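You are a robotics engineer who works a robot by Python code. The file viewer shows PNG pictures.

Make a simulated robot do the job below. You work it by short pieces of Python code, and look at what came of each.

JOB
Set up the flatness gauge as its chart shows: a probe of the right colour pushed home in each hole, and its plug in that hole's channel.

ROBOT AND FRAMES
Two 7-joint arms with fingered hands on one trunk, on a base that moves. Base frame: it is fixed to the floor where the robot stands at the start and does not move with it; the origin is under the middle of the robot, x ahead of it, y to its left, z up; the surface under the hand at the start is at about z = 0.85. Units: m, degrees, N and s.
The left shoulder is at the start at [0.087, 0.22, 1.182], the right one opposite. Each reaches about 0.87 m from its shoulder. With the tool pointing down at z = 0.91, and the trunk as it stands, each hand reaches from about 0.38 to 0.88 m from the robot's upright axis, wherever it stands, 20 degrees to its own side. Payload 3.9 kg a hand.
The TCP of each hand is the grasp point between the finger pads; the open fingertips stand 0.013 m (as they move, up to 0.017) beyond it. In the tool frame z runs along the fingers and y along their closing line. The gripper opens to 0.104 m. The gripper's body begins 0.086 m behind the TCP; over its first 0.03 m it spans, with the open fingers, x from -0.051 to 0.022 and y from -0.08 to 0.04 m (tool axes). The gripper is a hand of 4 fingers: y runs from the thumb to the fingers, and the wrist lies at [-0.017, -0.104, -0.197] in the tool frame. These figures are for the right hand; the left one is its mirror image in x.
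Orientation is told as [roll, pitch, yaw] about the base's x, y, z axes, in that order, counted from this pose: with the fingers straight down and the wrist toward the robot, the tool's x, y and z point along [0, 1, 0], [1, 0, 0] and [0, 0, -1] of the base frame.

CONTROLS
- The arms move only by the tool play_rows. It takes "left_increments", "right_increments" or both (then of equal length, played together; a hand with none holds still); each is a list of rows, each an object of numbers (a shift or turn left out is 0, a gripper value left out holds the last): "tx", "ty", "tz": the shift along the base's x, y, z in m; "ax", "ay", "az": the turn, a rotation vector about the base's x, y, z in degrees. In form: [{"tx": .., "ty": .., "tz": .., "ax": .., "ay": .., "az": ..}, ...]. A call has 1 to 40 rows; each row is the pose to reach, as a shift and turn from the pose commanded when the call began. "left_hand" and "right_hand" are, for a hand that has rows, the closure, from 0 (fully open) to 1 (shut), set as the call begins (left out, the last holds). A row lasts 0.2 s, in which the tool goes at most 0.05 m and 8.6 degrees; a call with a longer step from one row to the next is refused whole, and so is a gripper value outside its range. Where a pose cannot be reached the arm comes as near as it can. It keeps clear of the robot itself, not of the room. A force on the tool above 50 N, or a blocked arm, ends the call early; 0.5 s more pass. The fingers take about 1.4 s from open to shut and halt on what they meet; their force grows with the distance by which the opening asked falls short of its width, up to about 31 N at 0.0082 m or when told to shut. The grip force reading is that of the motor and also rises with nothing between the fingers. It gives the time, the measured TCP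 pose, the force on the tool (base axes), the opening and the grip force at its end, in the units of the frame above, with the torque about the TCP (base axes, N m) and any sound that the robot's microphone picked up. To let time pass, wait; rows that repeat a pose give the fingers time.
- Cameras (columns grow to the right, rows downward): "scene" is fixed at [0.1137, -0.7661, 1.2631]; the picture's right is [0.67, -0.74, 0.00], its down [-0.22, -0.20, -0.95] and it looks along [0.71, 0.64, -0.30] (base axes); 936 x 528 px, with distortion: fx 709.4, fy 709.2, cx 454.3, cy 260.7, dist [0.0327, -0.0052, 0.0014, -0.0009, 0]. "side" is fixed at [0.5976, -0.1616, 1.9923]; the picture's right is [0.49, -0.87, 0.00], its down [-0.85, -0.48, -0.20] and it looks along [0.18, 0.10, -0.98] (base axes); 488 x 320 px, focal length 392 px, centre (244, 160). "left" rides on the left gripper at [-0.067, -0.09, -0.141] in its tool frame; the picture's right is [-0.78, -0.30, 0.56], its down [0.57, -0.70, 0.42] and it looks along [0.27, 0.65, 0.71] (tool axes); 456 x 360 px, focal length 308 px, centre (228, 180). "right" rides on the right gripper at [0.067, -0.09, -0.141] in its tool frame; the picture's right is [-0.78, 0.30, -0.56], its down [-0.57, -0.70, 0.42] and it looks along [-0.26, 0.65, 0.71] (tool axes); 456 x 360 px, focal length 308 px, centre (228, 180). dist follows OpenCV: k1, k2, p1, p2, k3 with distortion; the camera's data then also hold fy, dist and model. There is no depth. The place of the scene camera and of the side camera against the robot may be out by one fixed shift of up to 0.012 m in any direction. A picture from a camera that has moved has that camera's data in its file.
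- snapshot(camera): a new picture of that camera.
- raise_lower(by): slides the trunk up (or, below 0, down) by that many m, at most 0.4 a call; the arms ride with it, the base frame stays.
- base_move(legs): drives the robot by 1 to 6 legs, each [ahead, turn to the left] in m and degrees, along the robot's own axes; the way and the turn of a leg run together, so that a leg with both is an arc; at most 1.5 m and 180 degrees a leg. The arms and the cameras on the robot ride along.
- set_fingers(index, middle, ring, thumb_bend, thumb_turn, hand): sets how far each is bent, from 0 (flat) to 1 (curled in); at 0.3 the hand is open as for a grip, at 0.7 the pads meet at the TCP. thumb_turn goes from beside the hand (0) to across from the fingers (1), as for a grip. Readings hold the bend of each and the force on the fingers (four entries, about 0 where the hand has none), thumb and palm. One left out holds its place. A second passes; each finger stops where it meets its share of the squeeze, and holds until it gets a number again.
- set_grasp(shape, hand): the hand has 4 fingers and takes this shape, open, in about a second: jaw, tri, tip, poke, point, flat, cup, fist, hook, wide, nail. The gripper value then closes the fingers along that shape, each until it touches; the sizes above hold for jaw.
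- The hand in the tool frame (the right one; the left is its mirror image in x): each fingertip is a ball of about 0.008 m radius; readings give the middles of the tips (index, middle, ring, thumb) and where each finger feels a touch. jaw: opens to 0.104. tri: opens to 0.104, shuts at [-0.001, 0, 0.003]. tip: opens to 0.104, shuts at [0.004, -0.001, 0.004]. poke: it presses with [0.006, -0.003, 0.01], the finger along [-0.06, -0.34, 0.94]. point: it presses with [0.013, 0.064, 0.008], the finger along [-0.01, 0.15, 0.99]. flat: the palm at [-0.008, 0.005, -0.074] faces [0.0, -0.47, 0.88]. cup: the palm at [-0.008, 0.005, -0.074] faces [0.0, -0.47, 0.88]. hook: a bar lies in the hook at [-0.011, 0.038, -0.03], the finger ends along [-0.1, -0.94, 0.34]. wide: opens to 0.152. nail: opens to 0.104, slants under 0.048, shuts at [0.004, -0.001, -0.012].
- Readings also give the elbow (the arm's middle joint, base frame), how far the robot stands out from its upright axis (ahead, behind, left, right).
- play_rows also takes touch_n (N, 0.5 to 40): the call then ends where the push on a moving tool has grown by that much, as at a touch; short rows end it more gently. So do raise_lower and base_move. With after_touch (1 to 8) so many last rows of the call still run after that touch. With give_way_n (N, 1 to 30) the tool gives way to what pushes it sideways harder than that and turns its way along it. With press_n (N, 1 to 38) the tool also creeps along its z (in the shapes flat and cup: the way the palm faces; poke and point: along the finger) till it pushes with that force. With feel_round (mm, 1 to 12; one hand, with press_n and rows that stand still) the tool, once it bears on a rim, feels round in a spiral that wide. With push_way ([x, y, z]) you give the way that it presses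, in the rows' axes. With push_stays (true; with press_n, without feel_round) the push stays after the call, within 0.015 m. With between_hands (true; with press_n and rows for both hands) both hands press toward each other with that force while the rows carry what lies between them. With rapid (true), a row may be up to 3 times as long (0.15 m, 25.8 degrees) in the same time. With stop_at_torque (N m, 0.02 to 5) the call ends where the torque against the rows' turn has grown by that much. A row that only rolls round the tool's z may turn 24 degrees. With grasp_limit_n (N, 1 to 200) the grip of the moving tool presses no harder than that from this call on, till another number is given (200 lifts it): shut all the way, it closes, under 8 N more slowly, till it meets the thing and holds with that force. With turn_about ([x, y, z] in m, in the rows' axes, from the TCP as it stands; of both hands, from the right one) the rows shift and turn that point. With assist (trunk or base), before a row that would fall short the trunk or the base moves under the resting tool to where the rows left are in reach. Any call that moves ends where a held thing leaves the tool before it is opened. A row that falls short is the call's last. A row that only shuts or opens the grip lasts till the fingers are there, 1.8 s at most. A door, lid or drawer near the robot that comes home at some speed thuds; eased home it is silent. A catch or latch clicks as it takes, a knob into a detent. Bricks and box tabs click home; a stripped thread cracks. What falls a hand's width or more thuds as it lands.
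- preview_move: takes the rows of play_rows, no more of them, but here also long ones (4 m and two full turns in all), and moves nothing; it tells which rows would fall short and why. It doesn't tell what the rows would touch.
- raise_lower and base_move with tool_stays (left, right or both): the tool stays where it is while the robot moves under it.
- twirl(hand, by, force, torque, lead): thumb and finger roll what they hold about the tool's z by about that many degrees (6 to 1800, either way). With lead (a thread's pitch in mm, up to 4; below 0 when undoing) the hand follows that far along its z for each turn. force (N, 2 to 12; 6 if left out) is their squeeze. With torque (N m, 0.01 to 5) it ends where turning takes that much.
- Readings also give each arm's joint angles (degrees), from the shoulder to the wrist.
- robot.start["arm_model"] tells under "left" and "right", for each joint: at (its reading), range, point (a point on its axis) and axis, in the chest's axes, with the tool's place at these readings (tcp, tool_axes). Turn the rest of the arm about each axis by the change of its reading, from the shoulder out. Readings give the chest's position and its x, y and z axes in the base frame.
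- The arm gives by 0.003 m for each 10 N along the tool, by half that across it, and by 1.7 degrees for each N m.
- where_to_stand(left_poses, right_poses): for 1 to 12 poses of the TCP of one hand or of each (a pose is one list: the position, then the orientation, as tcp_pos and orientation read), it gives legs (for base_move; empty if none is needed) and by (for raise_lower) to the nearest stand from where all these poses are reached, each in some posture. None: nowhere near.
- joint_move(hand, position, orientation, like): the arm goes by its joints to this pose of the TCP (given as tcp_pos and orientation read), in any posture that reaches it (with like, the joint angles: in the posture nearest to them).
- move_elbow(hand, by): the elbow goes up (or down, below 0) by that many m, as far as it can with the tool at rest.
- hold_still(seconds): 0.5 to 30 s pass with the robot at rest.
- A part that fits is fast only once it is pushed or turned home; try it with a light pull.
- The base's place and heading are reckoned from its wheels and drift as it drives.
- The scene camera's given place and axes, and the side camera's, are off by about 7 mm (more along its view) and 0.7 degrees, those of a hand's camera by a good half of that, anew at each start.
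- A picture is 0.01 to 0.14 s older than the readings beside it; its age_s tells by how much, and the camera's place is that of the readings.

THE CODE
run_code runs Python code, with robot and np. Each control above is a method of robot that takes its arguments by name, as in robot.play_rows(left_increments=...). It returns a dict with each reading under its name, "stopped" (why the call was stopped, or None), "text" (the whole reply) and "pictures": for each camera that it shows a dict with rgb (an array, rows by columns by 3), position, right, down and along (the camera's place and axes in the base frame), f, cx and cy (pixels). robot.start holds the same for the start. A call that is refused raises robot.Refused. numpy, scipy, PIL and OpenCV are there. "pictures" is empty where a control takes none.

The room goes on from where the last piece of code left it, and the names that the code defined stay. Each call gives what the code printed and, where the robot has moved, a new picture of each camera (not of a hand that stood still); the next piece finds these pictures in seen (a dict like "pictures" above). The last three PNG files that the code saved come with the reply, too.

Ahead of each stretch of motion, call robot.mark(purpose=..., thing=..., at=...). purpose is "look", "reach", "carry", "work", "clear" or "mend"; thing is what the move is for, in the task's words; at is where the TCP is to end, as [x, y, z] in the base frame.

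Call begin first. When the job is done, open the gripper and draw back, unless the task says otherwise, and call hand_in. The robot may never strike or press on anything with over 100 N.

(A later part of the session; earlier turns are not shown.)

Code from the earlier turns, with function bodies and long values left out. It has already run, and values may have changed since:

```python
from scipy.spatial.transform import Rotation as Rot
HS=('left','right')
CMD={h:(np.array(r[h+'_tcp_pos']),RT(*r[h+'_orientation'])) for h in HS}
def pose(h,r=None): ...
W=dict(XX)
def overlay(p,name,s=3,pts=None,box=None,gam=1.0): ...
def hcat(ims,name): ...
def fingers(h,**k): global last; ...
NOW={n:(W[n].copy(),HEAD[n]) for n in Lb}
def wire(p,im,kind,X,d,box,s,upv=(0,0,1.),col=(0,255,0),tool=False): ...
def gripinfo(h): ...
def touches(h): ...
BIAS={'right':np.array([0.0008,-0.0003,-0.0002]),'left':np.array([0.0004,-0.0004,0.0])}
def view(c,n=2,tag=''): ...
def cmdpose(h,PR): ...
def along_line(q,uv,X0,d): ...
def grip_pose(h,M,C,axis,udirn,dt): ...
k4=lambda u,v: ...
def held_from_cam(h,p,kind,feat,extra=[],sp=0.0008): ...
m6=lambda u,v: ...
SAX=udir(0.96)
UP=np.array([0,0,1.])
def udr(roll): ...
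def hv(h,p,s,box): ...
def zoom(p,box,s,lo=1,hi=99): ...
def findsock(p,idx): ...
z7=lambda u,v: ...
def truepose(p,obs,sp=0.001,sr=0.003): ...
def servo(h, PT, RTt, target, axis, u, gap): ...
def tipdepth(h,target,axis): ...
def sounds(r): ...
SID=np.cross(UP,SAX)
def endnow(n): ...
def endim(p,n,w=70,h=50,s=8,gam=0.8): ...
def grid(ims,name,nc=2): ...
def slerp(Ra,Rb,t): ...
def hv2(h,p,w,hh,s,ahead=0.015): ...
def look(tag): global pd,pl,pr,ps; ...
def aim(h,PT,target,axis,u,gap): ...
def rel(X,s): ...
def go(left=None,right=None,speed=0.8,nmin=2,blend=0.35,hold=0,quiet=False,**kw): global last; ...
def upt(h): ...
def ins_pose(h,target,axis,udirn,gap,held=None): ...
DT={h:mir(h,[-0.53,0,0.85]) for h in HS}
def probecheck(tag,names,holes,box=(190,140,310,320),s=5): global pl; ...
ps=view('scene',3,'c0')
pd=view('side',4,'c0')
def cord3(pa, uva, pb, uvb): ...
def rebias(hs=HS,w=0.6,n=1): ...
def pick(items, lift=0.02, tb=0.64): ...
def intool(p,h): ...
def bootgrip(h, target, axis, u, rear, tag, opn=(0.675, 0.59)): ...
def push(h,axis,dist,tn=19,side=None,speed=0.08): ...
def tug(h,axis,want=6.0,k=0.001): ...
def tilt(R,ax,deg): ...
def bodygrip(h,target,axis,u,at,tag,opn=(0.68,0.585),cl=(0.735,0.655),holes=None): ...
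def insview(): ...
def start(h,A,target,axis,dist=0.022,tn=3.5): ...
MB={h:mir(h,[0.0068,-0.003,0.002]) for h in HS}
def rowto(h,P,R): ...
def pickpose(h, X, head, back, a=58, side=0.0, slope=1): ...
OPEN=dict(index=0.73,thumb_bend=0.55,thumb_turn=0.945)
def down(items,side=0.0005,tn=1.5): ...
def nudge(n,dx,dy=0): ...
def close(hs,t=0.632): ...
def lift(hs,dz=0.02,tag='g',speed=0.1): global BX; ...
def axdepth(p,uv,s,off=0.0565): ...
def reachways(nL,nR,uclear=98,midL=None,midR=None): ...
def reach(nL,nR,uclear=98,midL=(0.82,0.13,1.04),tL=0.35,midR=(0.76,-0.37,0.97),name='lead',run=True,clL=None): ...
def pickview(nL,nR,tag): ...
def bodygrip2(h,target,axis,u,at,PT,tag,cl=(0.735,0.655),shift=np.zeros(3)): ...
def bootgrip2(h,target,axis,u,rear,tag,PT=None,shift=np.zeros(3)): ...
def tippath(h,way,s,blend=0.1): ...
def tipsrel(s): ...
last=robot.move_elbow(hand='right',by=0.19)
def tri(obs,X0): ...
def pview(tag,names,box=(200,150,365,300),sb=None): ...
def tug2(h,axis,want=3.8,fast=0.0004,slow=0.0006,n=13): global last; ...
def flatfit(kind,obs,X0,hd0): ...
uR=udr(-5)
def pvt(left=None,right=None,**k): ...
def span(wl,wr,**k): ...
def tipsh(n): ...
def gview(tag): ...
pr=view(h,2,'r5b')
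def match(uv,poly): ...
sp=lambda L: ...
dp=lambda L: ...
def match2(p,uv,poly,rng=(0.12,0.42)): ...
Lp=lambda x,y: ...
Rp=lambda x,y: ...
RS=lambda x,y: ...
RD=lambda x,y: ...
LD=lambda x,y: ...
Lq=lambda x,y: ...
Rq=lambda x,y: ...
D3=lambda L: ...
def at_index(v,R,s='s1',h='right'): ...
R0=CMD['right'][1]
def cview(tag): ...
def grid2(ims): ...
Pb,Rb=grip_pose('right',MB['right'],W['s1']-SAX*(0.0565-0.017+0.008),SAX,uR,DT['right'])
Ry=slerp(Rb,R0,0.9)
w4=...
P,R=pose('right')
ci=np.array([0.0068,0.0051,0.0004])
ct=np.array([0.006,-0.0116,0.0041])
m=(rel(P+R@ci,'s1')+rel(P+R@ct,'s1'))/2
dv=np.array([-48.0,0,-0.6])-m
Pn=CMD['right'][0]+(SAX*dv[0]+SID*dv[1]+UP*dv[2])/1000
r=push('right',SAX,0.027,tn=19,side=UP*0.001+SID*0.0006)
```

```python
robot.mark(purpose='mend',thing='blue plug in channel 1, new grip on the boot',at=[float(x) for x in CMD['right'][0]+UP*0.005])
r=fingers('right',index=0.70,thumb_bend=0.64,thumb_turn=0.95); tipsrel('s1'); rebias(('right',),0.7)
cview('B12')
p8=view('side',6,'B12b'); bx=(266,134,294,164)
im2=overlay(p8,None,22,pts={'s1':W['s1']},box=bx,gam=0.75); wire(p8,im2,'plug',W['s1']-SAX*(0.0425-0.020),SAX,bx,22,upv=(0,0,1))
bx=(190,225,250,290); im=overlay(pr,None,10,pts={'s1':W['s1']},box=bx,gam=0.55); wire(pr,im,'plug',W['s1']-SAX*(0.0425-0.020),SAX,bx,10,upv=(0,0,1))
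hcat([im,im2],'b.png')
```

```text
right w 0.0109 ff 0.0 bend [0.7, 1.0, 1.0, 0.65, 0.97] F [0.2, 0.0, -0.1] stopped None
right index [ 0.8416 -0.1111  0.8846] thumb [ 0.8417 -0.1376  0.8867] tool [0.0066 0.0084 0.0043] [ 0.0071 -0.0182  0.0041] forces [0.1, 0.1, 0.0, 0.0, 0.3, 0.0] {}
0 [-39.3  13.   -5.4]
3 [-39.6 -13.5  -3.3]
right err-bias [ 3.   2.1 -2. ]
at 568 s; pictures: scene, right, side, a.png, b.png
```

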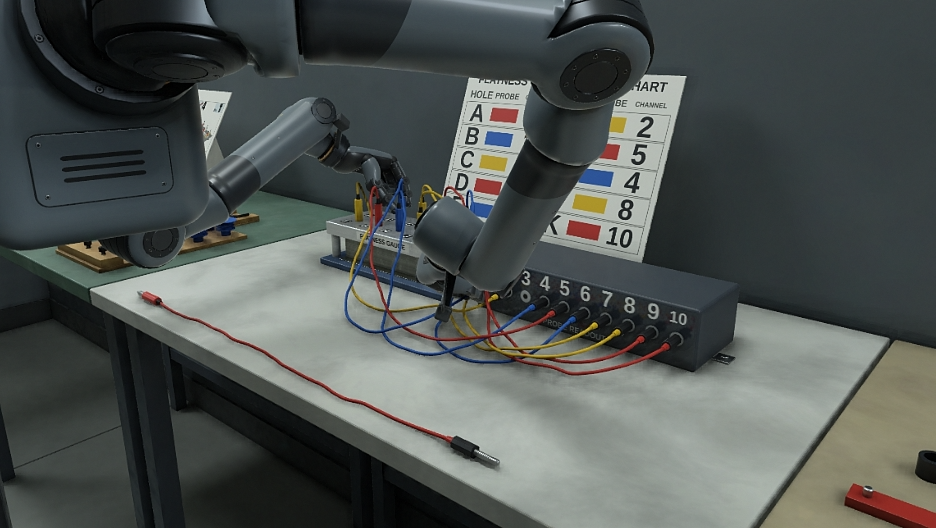

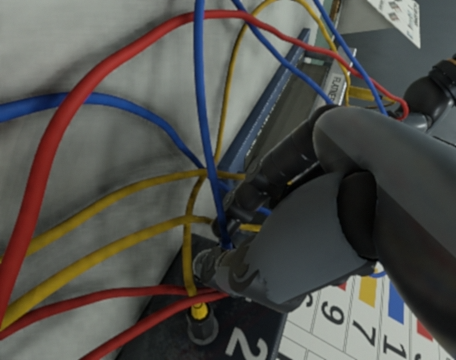

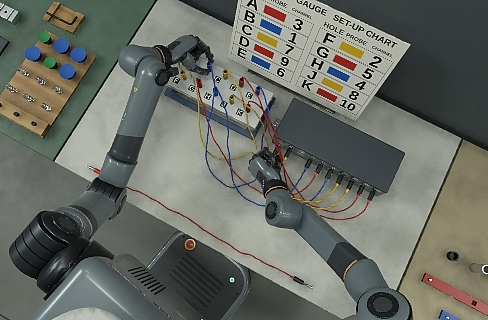

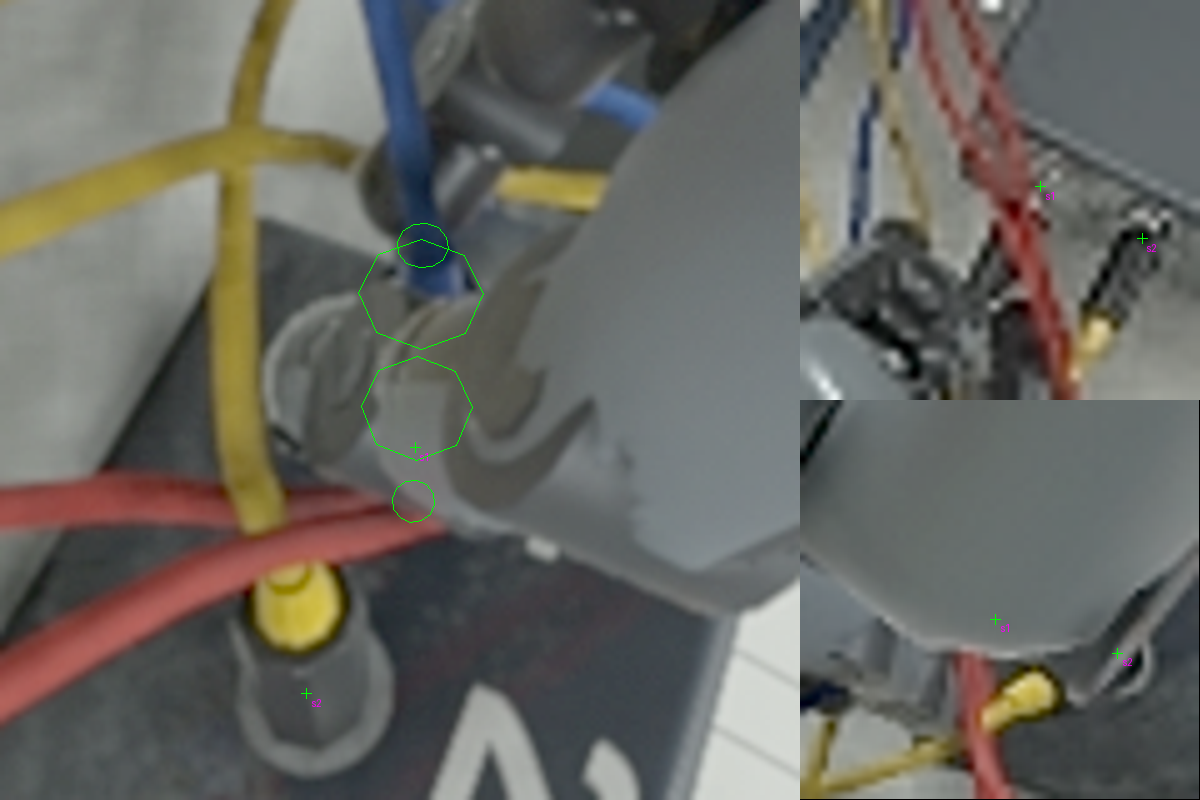

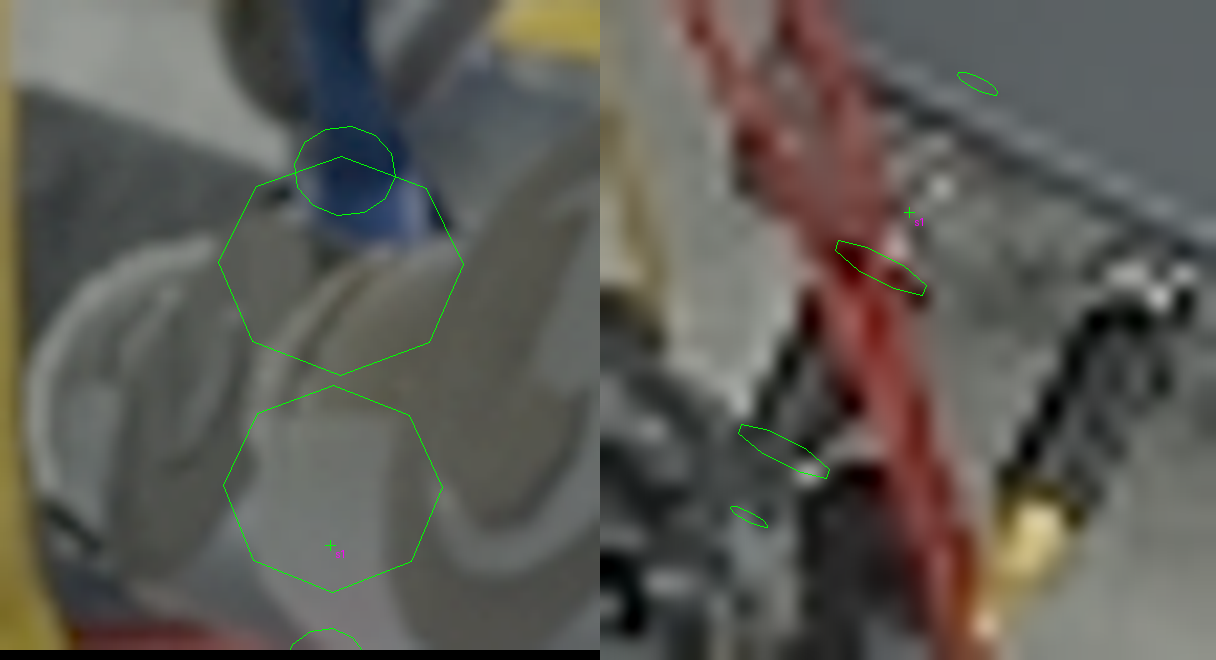

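```python
P,R=pose('right'); BIAS['right']=P-CMD['right'][0]
Rn=Rb; ci=np.array([0.007,0.0049,0.001]); ct=np.array([0.0063,-0.0119,0.004])
Pn=W['s1']+SAX*(-0.0455)+SID*(-0.0003)+UP*(-0.0002)-Rn@((ci+ct)/2)-BIAS['right']
print(np.round(1000*(Pn-CMD['right'][0]),1),np.round(np.degrees(Rot.from_matrix(Rn@CMD['right'][1].T).as_rotvec()),1))
P0=CMD['right'][0]; dd=Pn-P0
go(right=[(P0+SAX*(dd@SAX)*0.8+UP*dd[2]*0.3,Rn),(Pn,Rn)],speed=0.2,blend=0.1,quiet=True)
P,R=pose('right'); print(rel(P+R@ci,'s1'),rel(P+R@ct,'s1')); tipsrel('s1'); rebias(('right',),0.6); cview('B13')
```

```text
[-5.1 -1.7  3.3] [ 0. -0.  0.]
[-47.2   7.5  -0.1] [-44.3  -9.4   0.3]
0 [-44.3  10.8  -1.9]
3 [-45.8 -15.1   0.7]
right err-bias [ 0.1 -0.6  0.2]
at 569 s; pictures: scene, right, side, a.png
```

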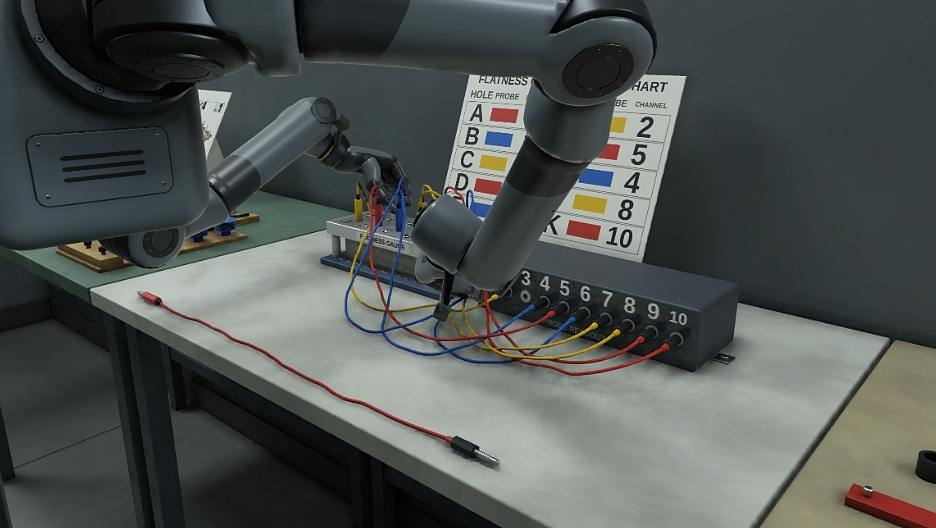

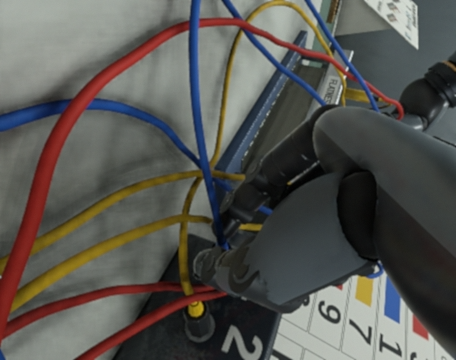

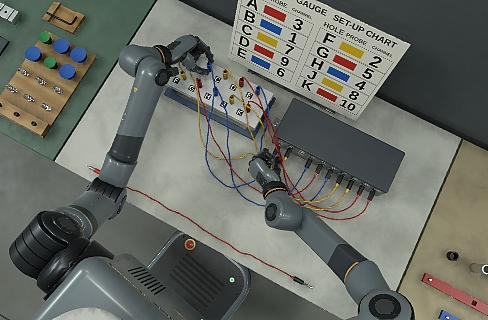

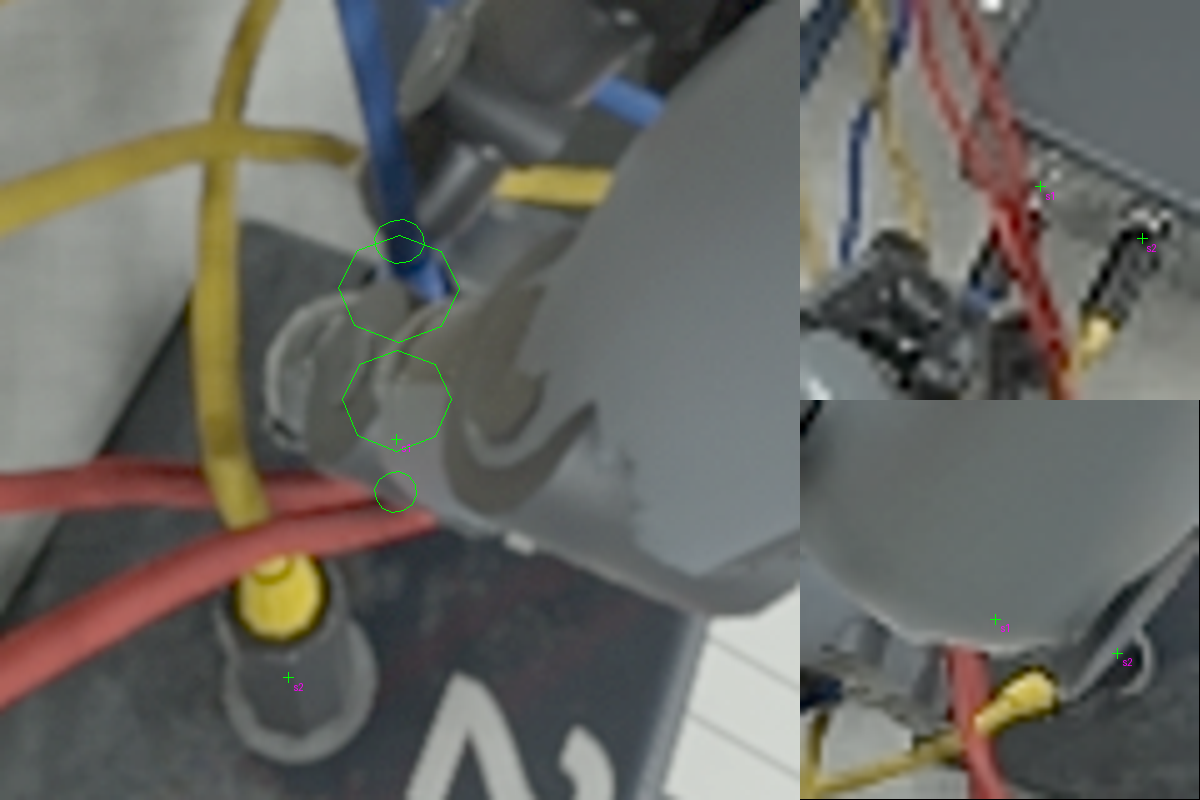

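```python
r=fingers('right',index=0.73,thumb_bend=0.69); gripinfo('right'); tipsrel('s1')
cview('B14')
```

```text
right w 0.0018 ff 9.5 bend [0.72, 1.0, 1.0, 0.67, 0.98] F [1.0, 0.1, -1.4] stopped None
right index [ 0.8358 -0.118   0.8879] thumb [ 0.8381 -0.1345  0.8892] tool [0.0069 0.0039 0.0012] [ 0.0059 -0.0126  0.003 ] forces [9.4, 0.1, 0.0, 0.0, 10.0, 0.0] {'right_touch': [[0.0055, -0.0012, 0.0015], None, None, [0.0038, -0.007, 0.0031]]}
right pinch centre [ 0.0064 -0.0043  0.0021] line [ 0.0601  0.9923 -0.1083] contacts [([-1.4, -5.1, 0.3], 12), ([-2.1, 5.6, 0.1], 25)]
0 [-45.2   6.1  -2.1]
3 [-43.1 -10.3  -0.8]
at 571 s; pictures: scene, right, side, a.png
```

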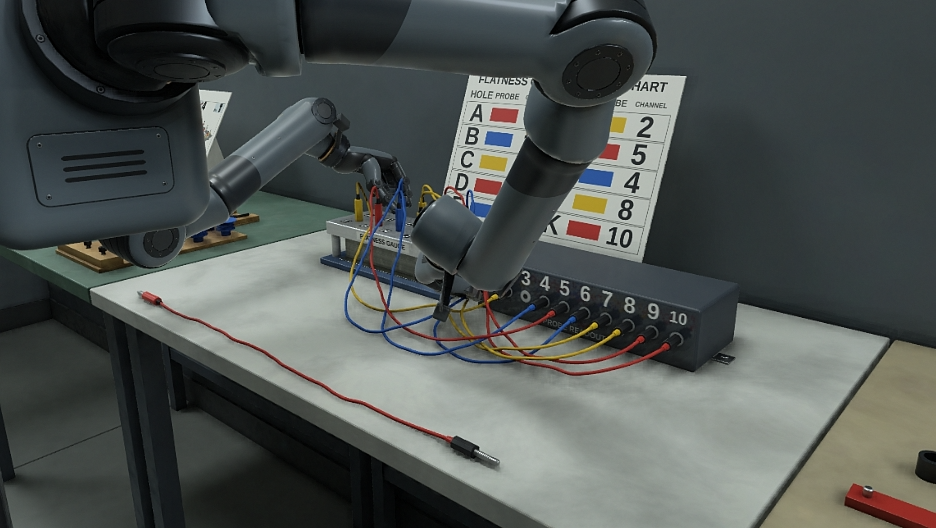

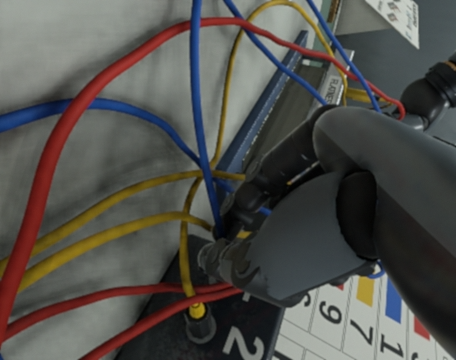

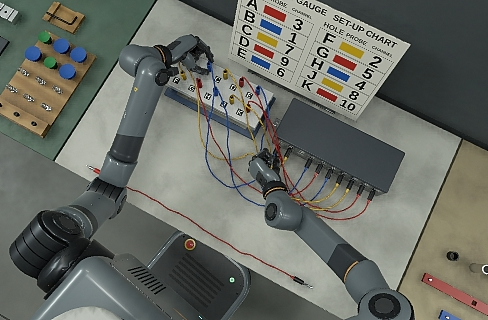

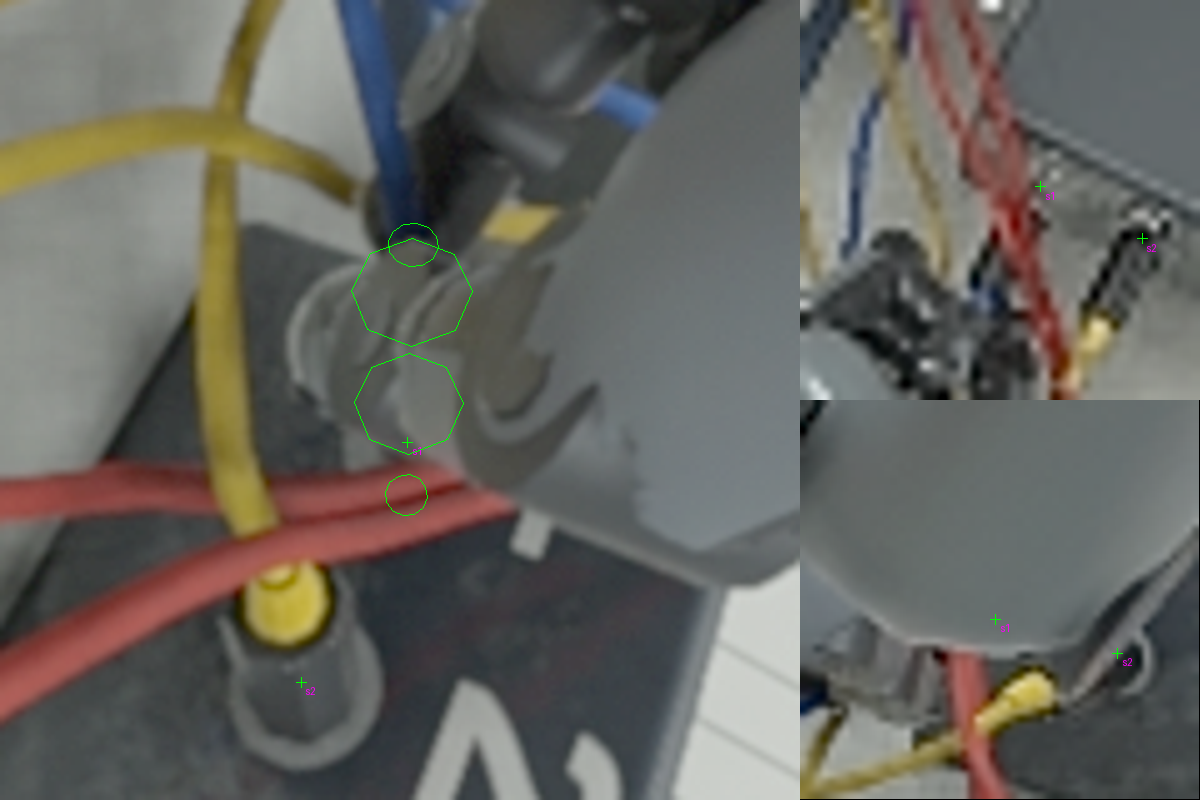

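```python
robot.mark(purpose='work',thing='blue plug into channel 1',at=[float(x) for x in CMD['right'][0]+SAX*0.014])
r=push('right',SAX,0.025,tn=21,side=UP*0.002+SID*0.0004); tipsrel('s1'); cview('B15')
```

```text
t 573.3 stopped: None
right tcp [0.8515, -0.1192, 0.896] [-54.2, 5.1, 91.3] F [-15.6, -1.3, -1.7] T [0.0, 0.05, -0.2] w 0.0025 ff 14.1 q [80, 43, -118, 95, -47, -22, 71]
  | heard: snap
[11.7, 0.1, 0.1, 0.0, 18.0, 0.0] cmd [25.   0.8  2. ] moved [12.7  2.1  1.4]
right pinch centre [ 0.0077 -0.006   0.0014] line [-0.1056  0.9874 -0.118 ] contacts [([-1.5, -3.5, 0.2], 29), ([-4.0, 3.6, 2.3], 51)]
0 [-33.1   6.1  -0.1]
3 [-32.5 -10.   -1.1]
at 573 s; pictures: scene, right, side, a.png
```

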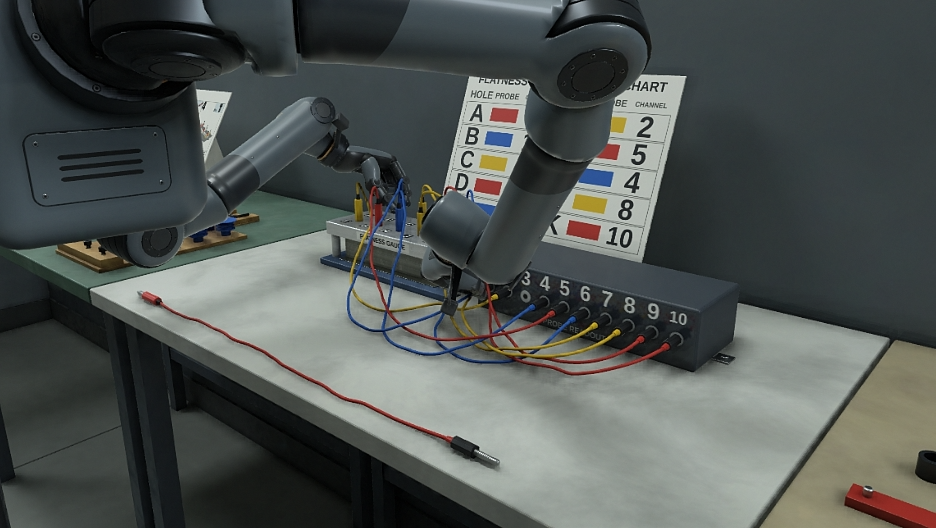

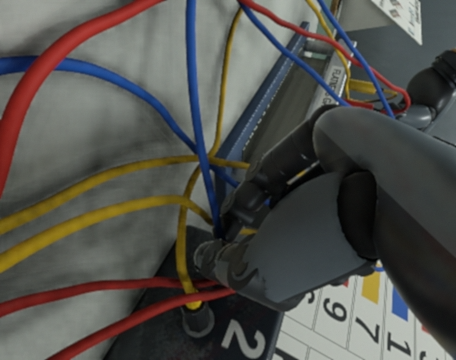

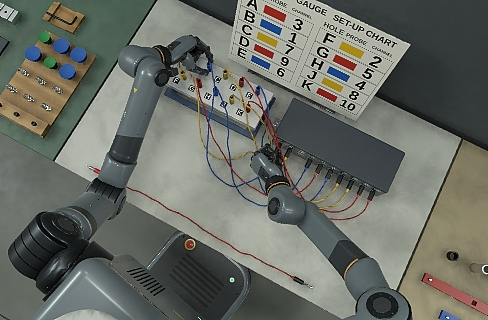

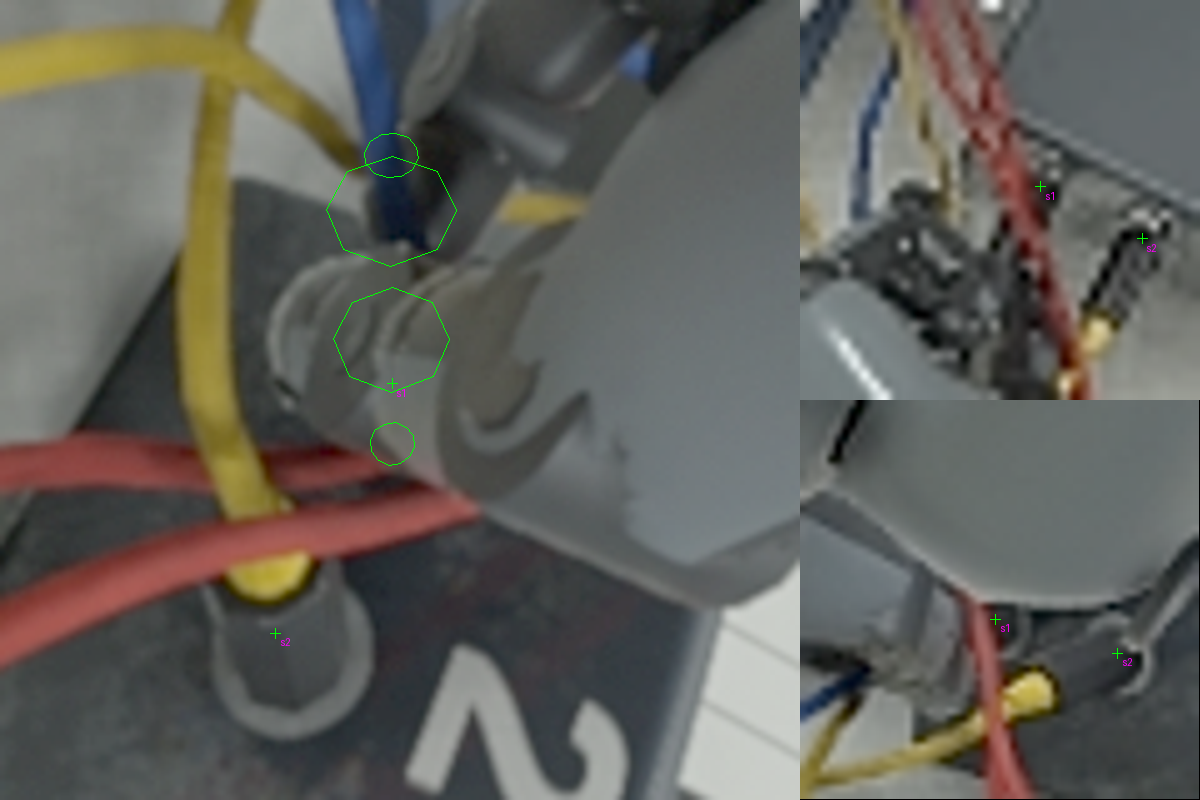

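```python
robot.mark(purpose='work',thing='blue plug in channel 1, light pull',at=[float(x) for x in CMD['right'][0]-SAX*0.016])
r=tug2('right',SAX,want=2.8,fast=0.0007,slow=0.0007,n=14); tipsrel('s1')
```

```text
t 574.5 stopped: stopped in row 3 (right hand): the force on the tool changed by as much as was asked; the commanded pose now lies on the row's line, as far along as the tool got
right tcp [0.8441, -0.123, 0.8929] [-54.0, 4.9, 90.9] F [-1.9, -0.1, -0.8] T [0.06, -0.02, -0.12] w 0.0014 ff 10.3 q [80, 43, -119, 97, -46, -23, 70]
push was 15.6 moved [-7.4 -3.8 -3.1] [7.5, 0.1, 0.0, 0.0, 13.8, 0.1]
right pinch centre [ 0.0042 -0.0035  0.0021] line [ 0.3196  0.9354 -0.1511] contacts [([-3.1, -4.6, -1.4], 27), ([-1.9, 4.2, 1.8], 52)]
0 [-40.3   5.   -3.6]
3 [-35.  -10.8   0.7]
at 575 s; pictures: scene, right, side
```

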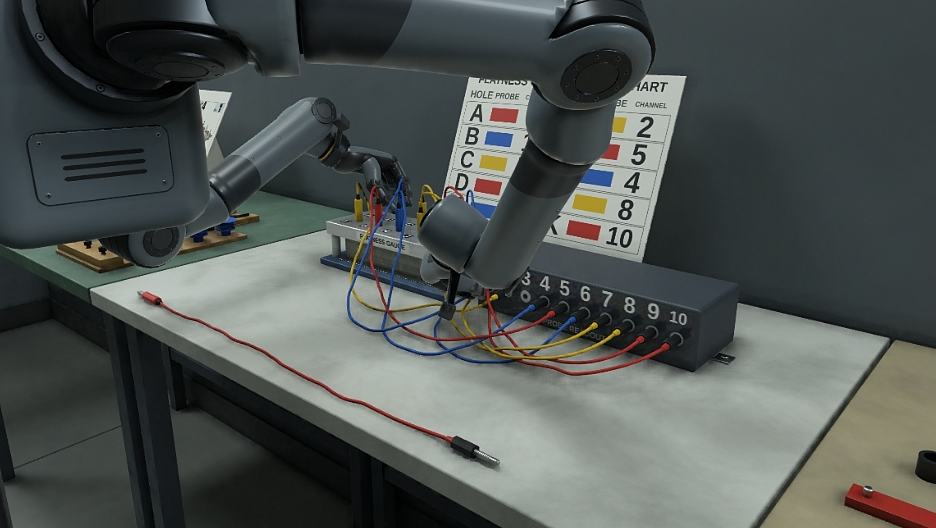

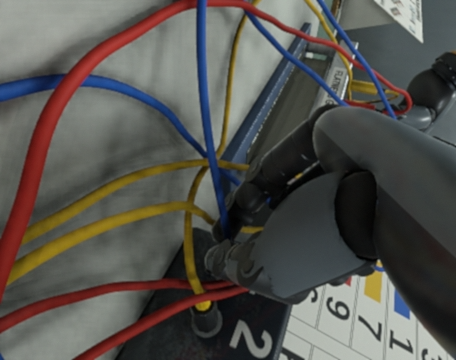

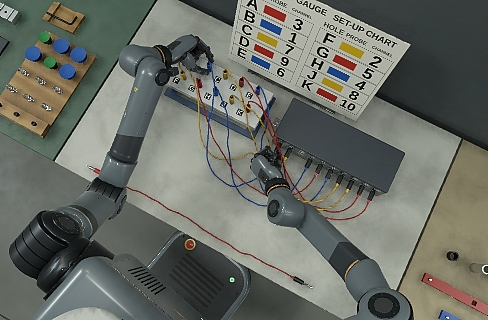

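```python
r=tug2('right',SAX,want=3.0,n=10); tipsrel('s1'); cview('B16')
```

```text
t 575.7 stopped: stopped in row 3 (right hand): the force on the tool changed by as much as was asked; the commanded pose now lies on the row's line, as far along as the tool got
right tcp [0.8455, -0.1213, 0.8937] [-54.5, 4.8, 91.0] F [1.4, 2.3, -1.0] T [0.04, 0.0, -0.01] w 0.0008 ff 2.2 q [80, 43, -118, 97, -47, -23, 70]
push was 1.9 moved [1.4 1.7 0.8] [3.6, 0.0, 0.1, 0.1, 0.5, 0.1]
right pinch centre [ 0.0074 -0.0038  0.0023] line [-0.0595  0.9821 -0.1786] contacts [([-2.4, -5.6, -0.2], 29), ([-4.7, 5.6, -2.7], 37)]
0 [-38.9   6.7  -2.8]
3 [-37.  -10.   -3.9]
at 576 s; pictures: scene, side, a.png
```

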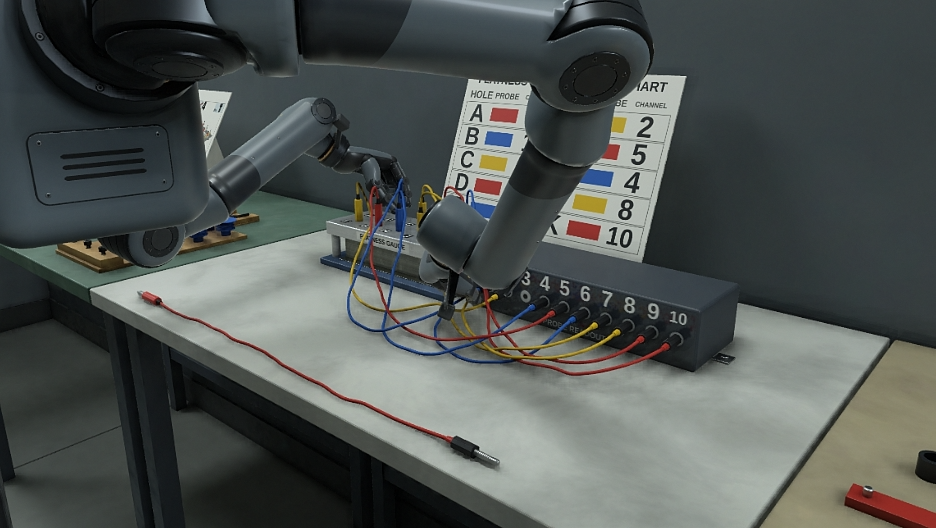

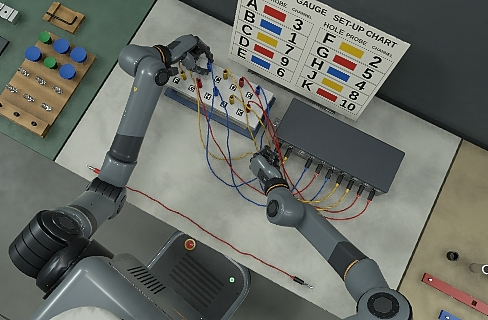

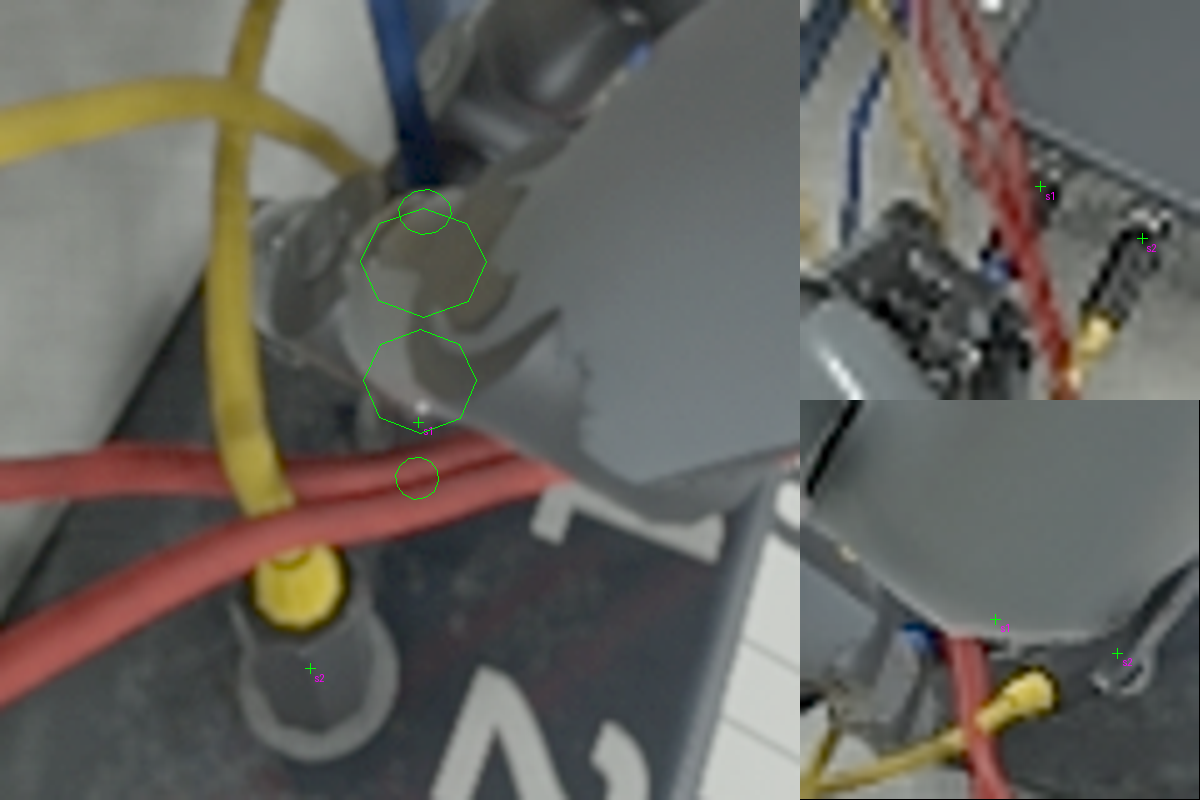

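```python
robot.mark(purpose='clear',thing='blue plug in channel 1',at=[float(x) for x in CMD['right'][0]])
r=fingers('right',index=0.70,thumb_bend=0.635,thumb_turn=0.95); tipsrel('s1'); rebias(w=0.6)
ok=reach('10L','10R',clL=(0.0,0.018,0.05),midL=(0.85,0.18,1.07),tL=0.3,midR=(0.74,-0.22,0.99),name='red lead for A',run=False)
```

```text
right w 0.0113 ff 0.0 bend [0.7, 1.0, 1.0, 0.64, 0.97] F [-0.2, 0.0, -0.9] stopped None
right index [ 0.8442 -0.1142  0.884 ] thumb [ 0.8442 -0.1406  0.8868] tool [0.0072 0.0086 0.0041] [ 0.0071 -0.018   0.0034] forces [0.0, 0.1, 0.0, 0.1, 0.0, 0.1] {}
0 [-36.7   9.9  -6. ]
3 [-37.1 -16.6  -3.2]
left err-bias [ 0.4 -0.7 -0.1]
right err-bias [-0.3 -0.7 -0.7]
(17, "left hand would fall short: rows 12.. (row 12: the arm would meet the robot's body; short by 0.034 m and 7.0 degrees; another posture of the arm reaches the last pose; wi")
at 578 s; pictures: scene, right, side
```

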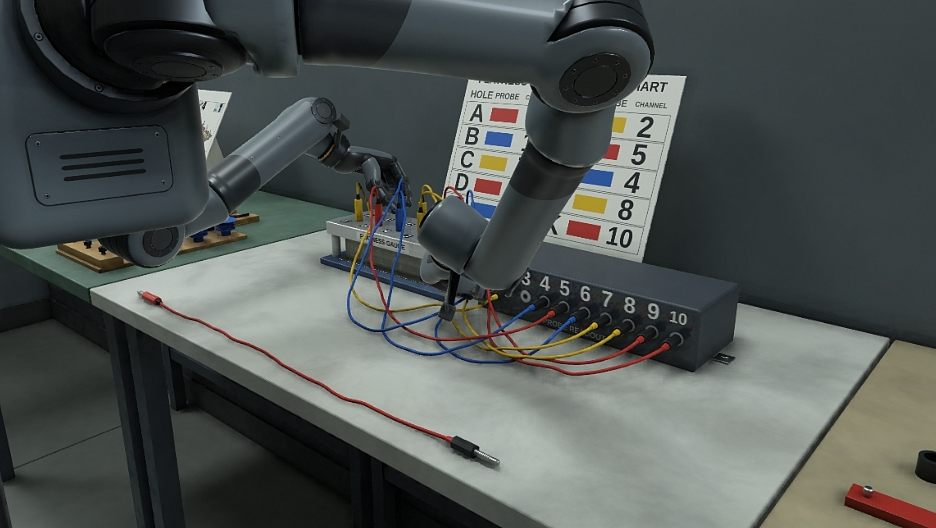

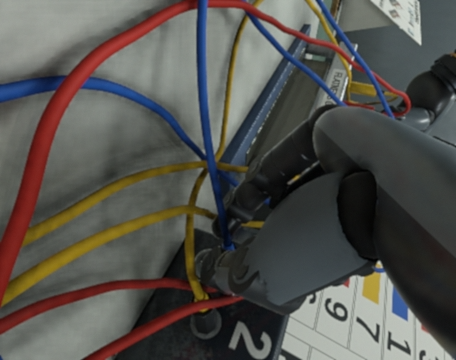

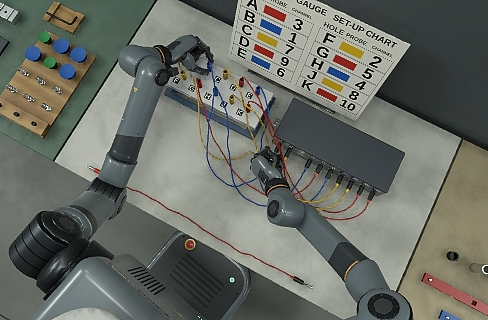

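```python
Pl,Rl=CMD['left']; Pr,Rr=CMD['right']
HL=pickpose('left',*NOW['10L'],0.010); HR=pickpose('right',*NOW['10R'],0.006)
HLh=(HL[0]+UP*0.03,HL[1]); HRh=(HR[0]+UP*0.03,HR[1])
cl=(Pl+np.array([0,0.018,0.05]),Rl); cr=(Pr-SAX*0.022+UP*0.038+SID*0.002,Rr)
for mid,t1,off,t2 in [((0.85,0.18,1.07),0.5,(0.06,0,0.06),1.0),((0.85,0.18,1.07),0.45,(0.1,-0.02,0.06),0.95),((0.85,0.16,1.06),0.3,(0.1,0.0,0.07),0.9),((0.85,0.2,1.07),0.25,(0.1,0.03,0.07),0.8),((0.85,0.22,1.07),0.4,(0.12,0.04,0.07),0.9),((0.84,0.15,1.07),0.6,(0.12,-0.04,0.07),1.0)]:
    wl=[(np.array(mid),slerp(Rl,HL[1],t1)),(HLh[0]+np.array(off),slerp(Rl,HL[1],t2)),HLh]
    print(mid,t1,off,t2,pvt(left=[cl]+wl+[HL]))
wr=[(np.array([0.74,-0.22,0.99]),slerp(Rr,HR[1],0.3)),(HRh[0]+np.array([0.04,0.01,0.045]),slerp(Rr,HR[1],0.85)),HRh]
print(pvt(right=[cr]+wr+[HR]))
```

```text
(0.85, 0.18, 1.07) 0.5 (0.06, 0, 0.06) 1.0 (19, 'every row is in reach')
(0.85, 0.18, 1.07) 0.45 (0.1, -0.02, 0.06) 0.95 (19, 'every row is in reach')
(0.85, 0.16, 1.06) 0.3 (0.1, 0.0, 0.07) 0.9 (18, 'every row is in reach')
(0.85, 0.2, 1.07) 0.25 (0.1, 0.03, 0.07) 0.8 (17, 'every row is in reach')
(0.85, 0.22, 1.07) 0.4 (0.12, 0.04, 0.07) 0.9 (19, 'every row is in reach')
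(0.84, 0.15, 1.07) 0.6 (0.12, -0.04, 0.07) 1.0 (20, 'every row is in reach')
(17, 'every row is in reach')
at 578 s; pictures: scene, side
```

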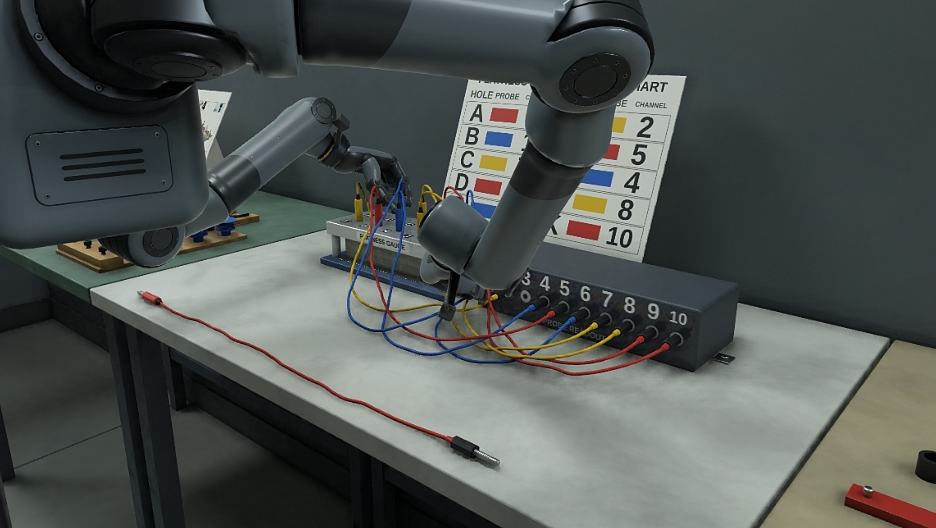

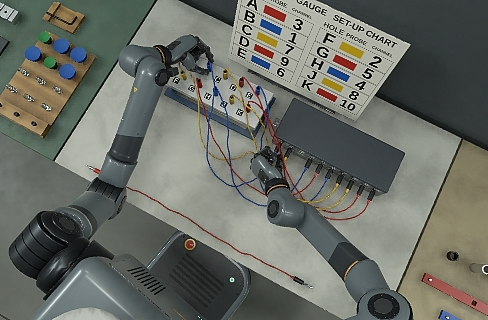

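```python
wl=[(np.array((0.85,0.18,1.07)),slerp(Rl,HL[1],0.35)),(HLh[0]+np.array((0.1,0,0.07)),slerp(Rl,HL[1],0.92)),HLh]
t=pvt(left=[cl]+wl,right=[cr]+wr); print(t)
if 'every row' in t[1]:
    robot.mark(purpose='clear',thing='seated blue probe and plug',at=[float(x) for x in cl[0]])
    go(left=[cl],right=[(Pr-SAX*0.012+UP*0.008+SID*0.003,Rr),cr],speed=0.4,quiet=True)
    robot.mark(purpose='reach',thing='red lead for A',at=[float(x) for x in HL[0]])
    r=go(left=wl,right=wr,speed=0.8)
    for h in HS: fingers(h,**OPEN)
    rebias(); pickview('10L','10R','h10')
    hcat([overlay(pd,None,7,pts={k:W[k] for k in ['A','s3']},box=(160,35,330,200),gam=0.8),zoom(ps,(450,240,570,380),4)],'b.png')
```

```text
(18, 'every row is in reach')
t 583.0 stopped: None
left tcp [0.5669, 0.2912, 0.8964] [57.9, 5.7, 5.8] F [0.9, 0.1, -0.3] T [0.02, 0.0, 0.0] w 0.0203 ff 0.1 q [-46, 47, -33, 135, -50, -94, 41]
right tcp [0.5798, -0.3486, 0.8964] [-54.4, 5.0, -3.4] F [0.9, 0.7, -0.8] T [-0.02, 0.01, -0.03] w 0.0118 ff 0.0 q [78, 44, -135, 140, 25, -115, 104]
left w 0.0157 ff 0.0 bend [0.73, 1.0, 1.0, 0.6, 0.95] F [-0.3, 0.5, -0.1] stopped None
left index [0.5677 0.2875 0.8903] thumb [0.5366 0.2866 0.8911] tool [-0.0071  0.001   0.0003] [-0.0078 -0.03    0.0034] forces [0.1, 0.1, 0.0, 0.1, 0.0, 0.0] {}
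right w 0.0153 ff 0.0 bend [0.73, 1.0, 1.0, 0.6, 0.95] F [0.4, 0.2, 0.6] stopped None
right index [ 0.5799 -0.3449  0.8901] thumb [ 0.5503 -0.345   0.8909] tool [0.0073 0.0004 0.0004] [ 0.0077 -0.0291  0.003 ] forces [0.0, 0.0, 0.1, 0.0, 0.1, 0.0] {}
left err-bias [-1.2 -1.9  0.3]
right err-bias [ 0.2 -1.2  0.1]
at 585 s; pictures: scene, right, left, side, a.png, b.png
```

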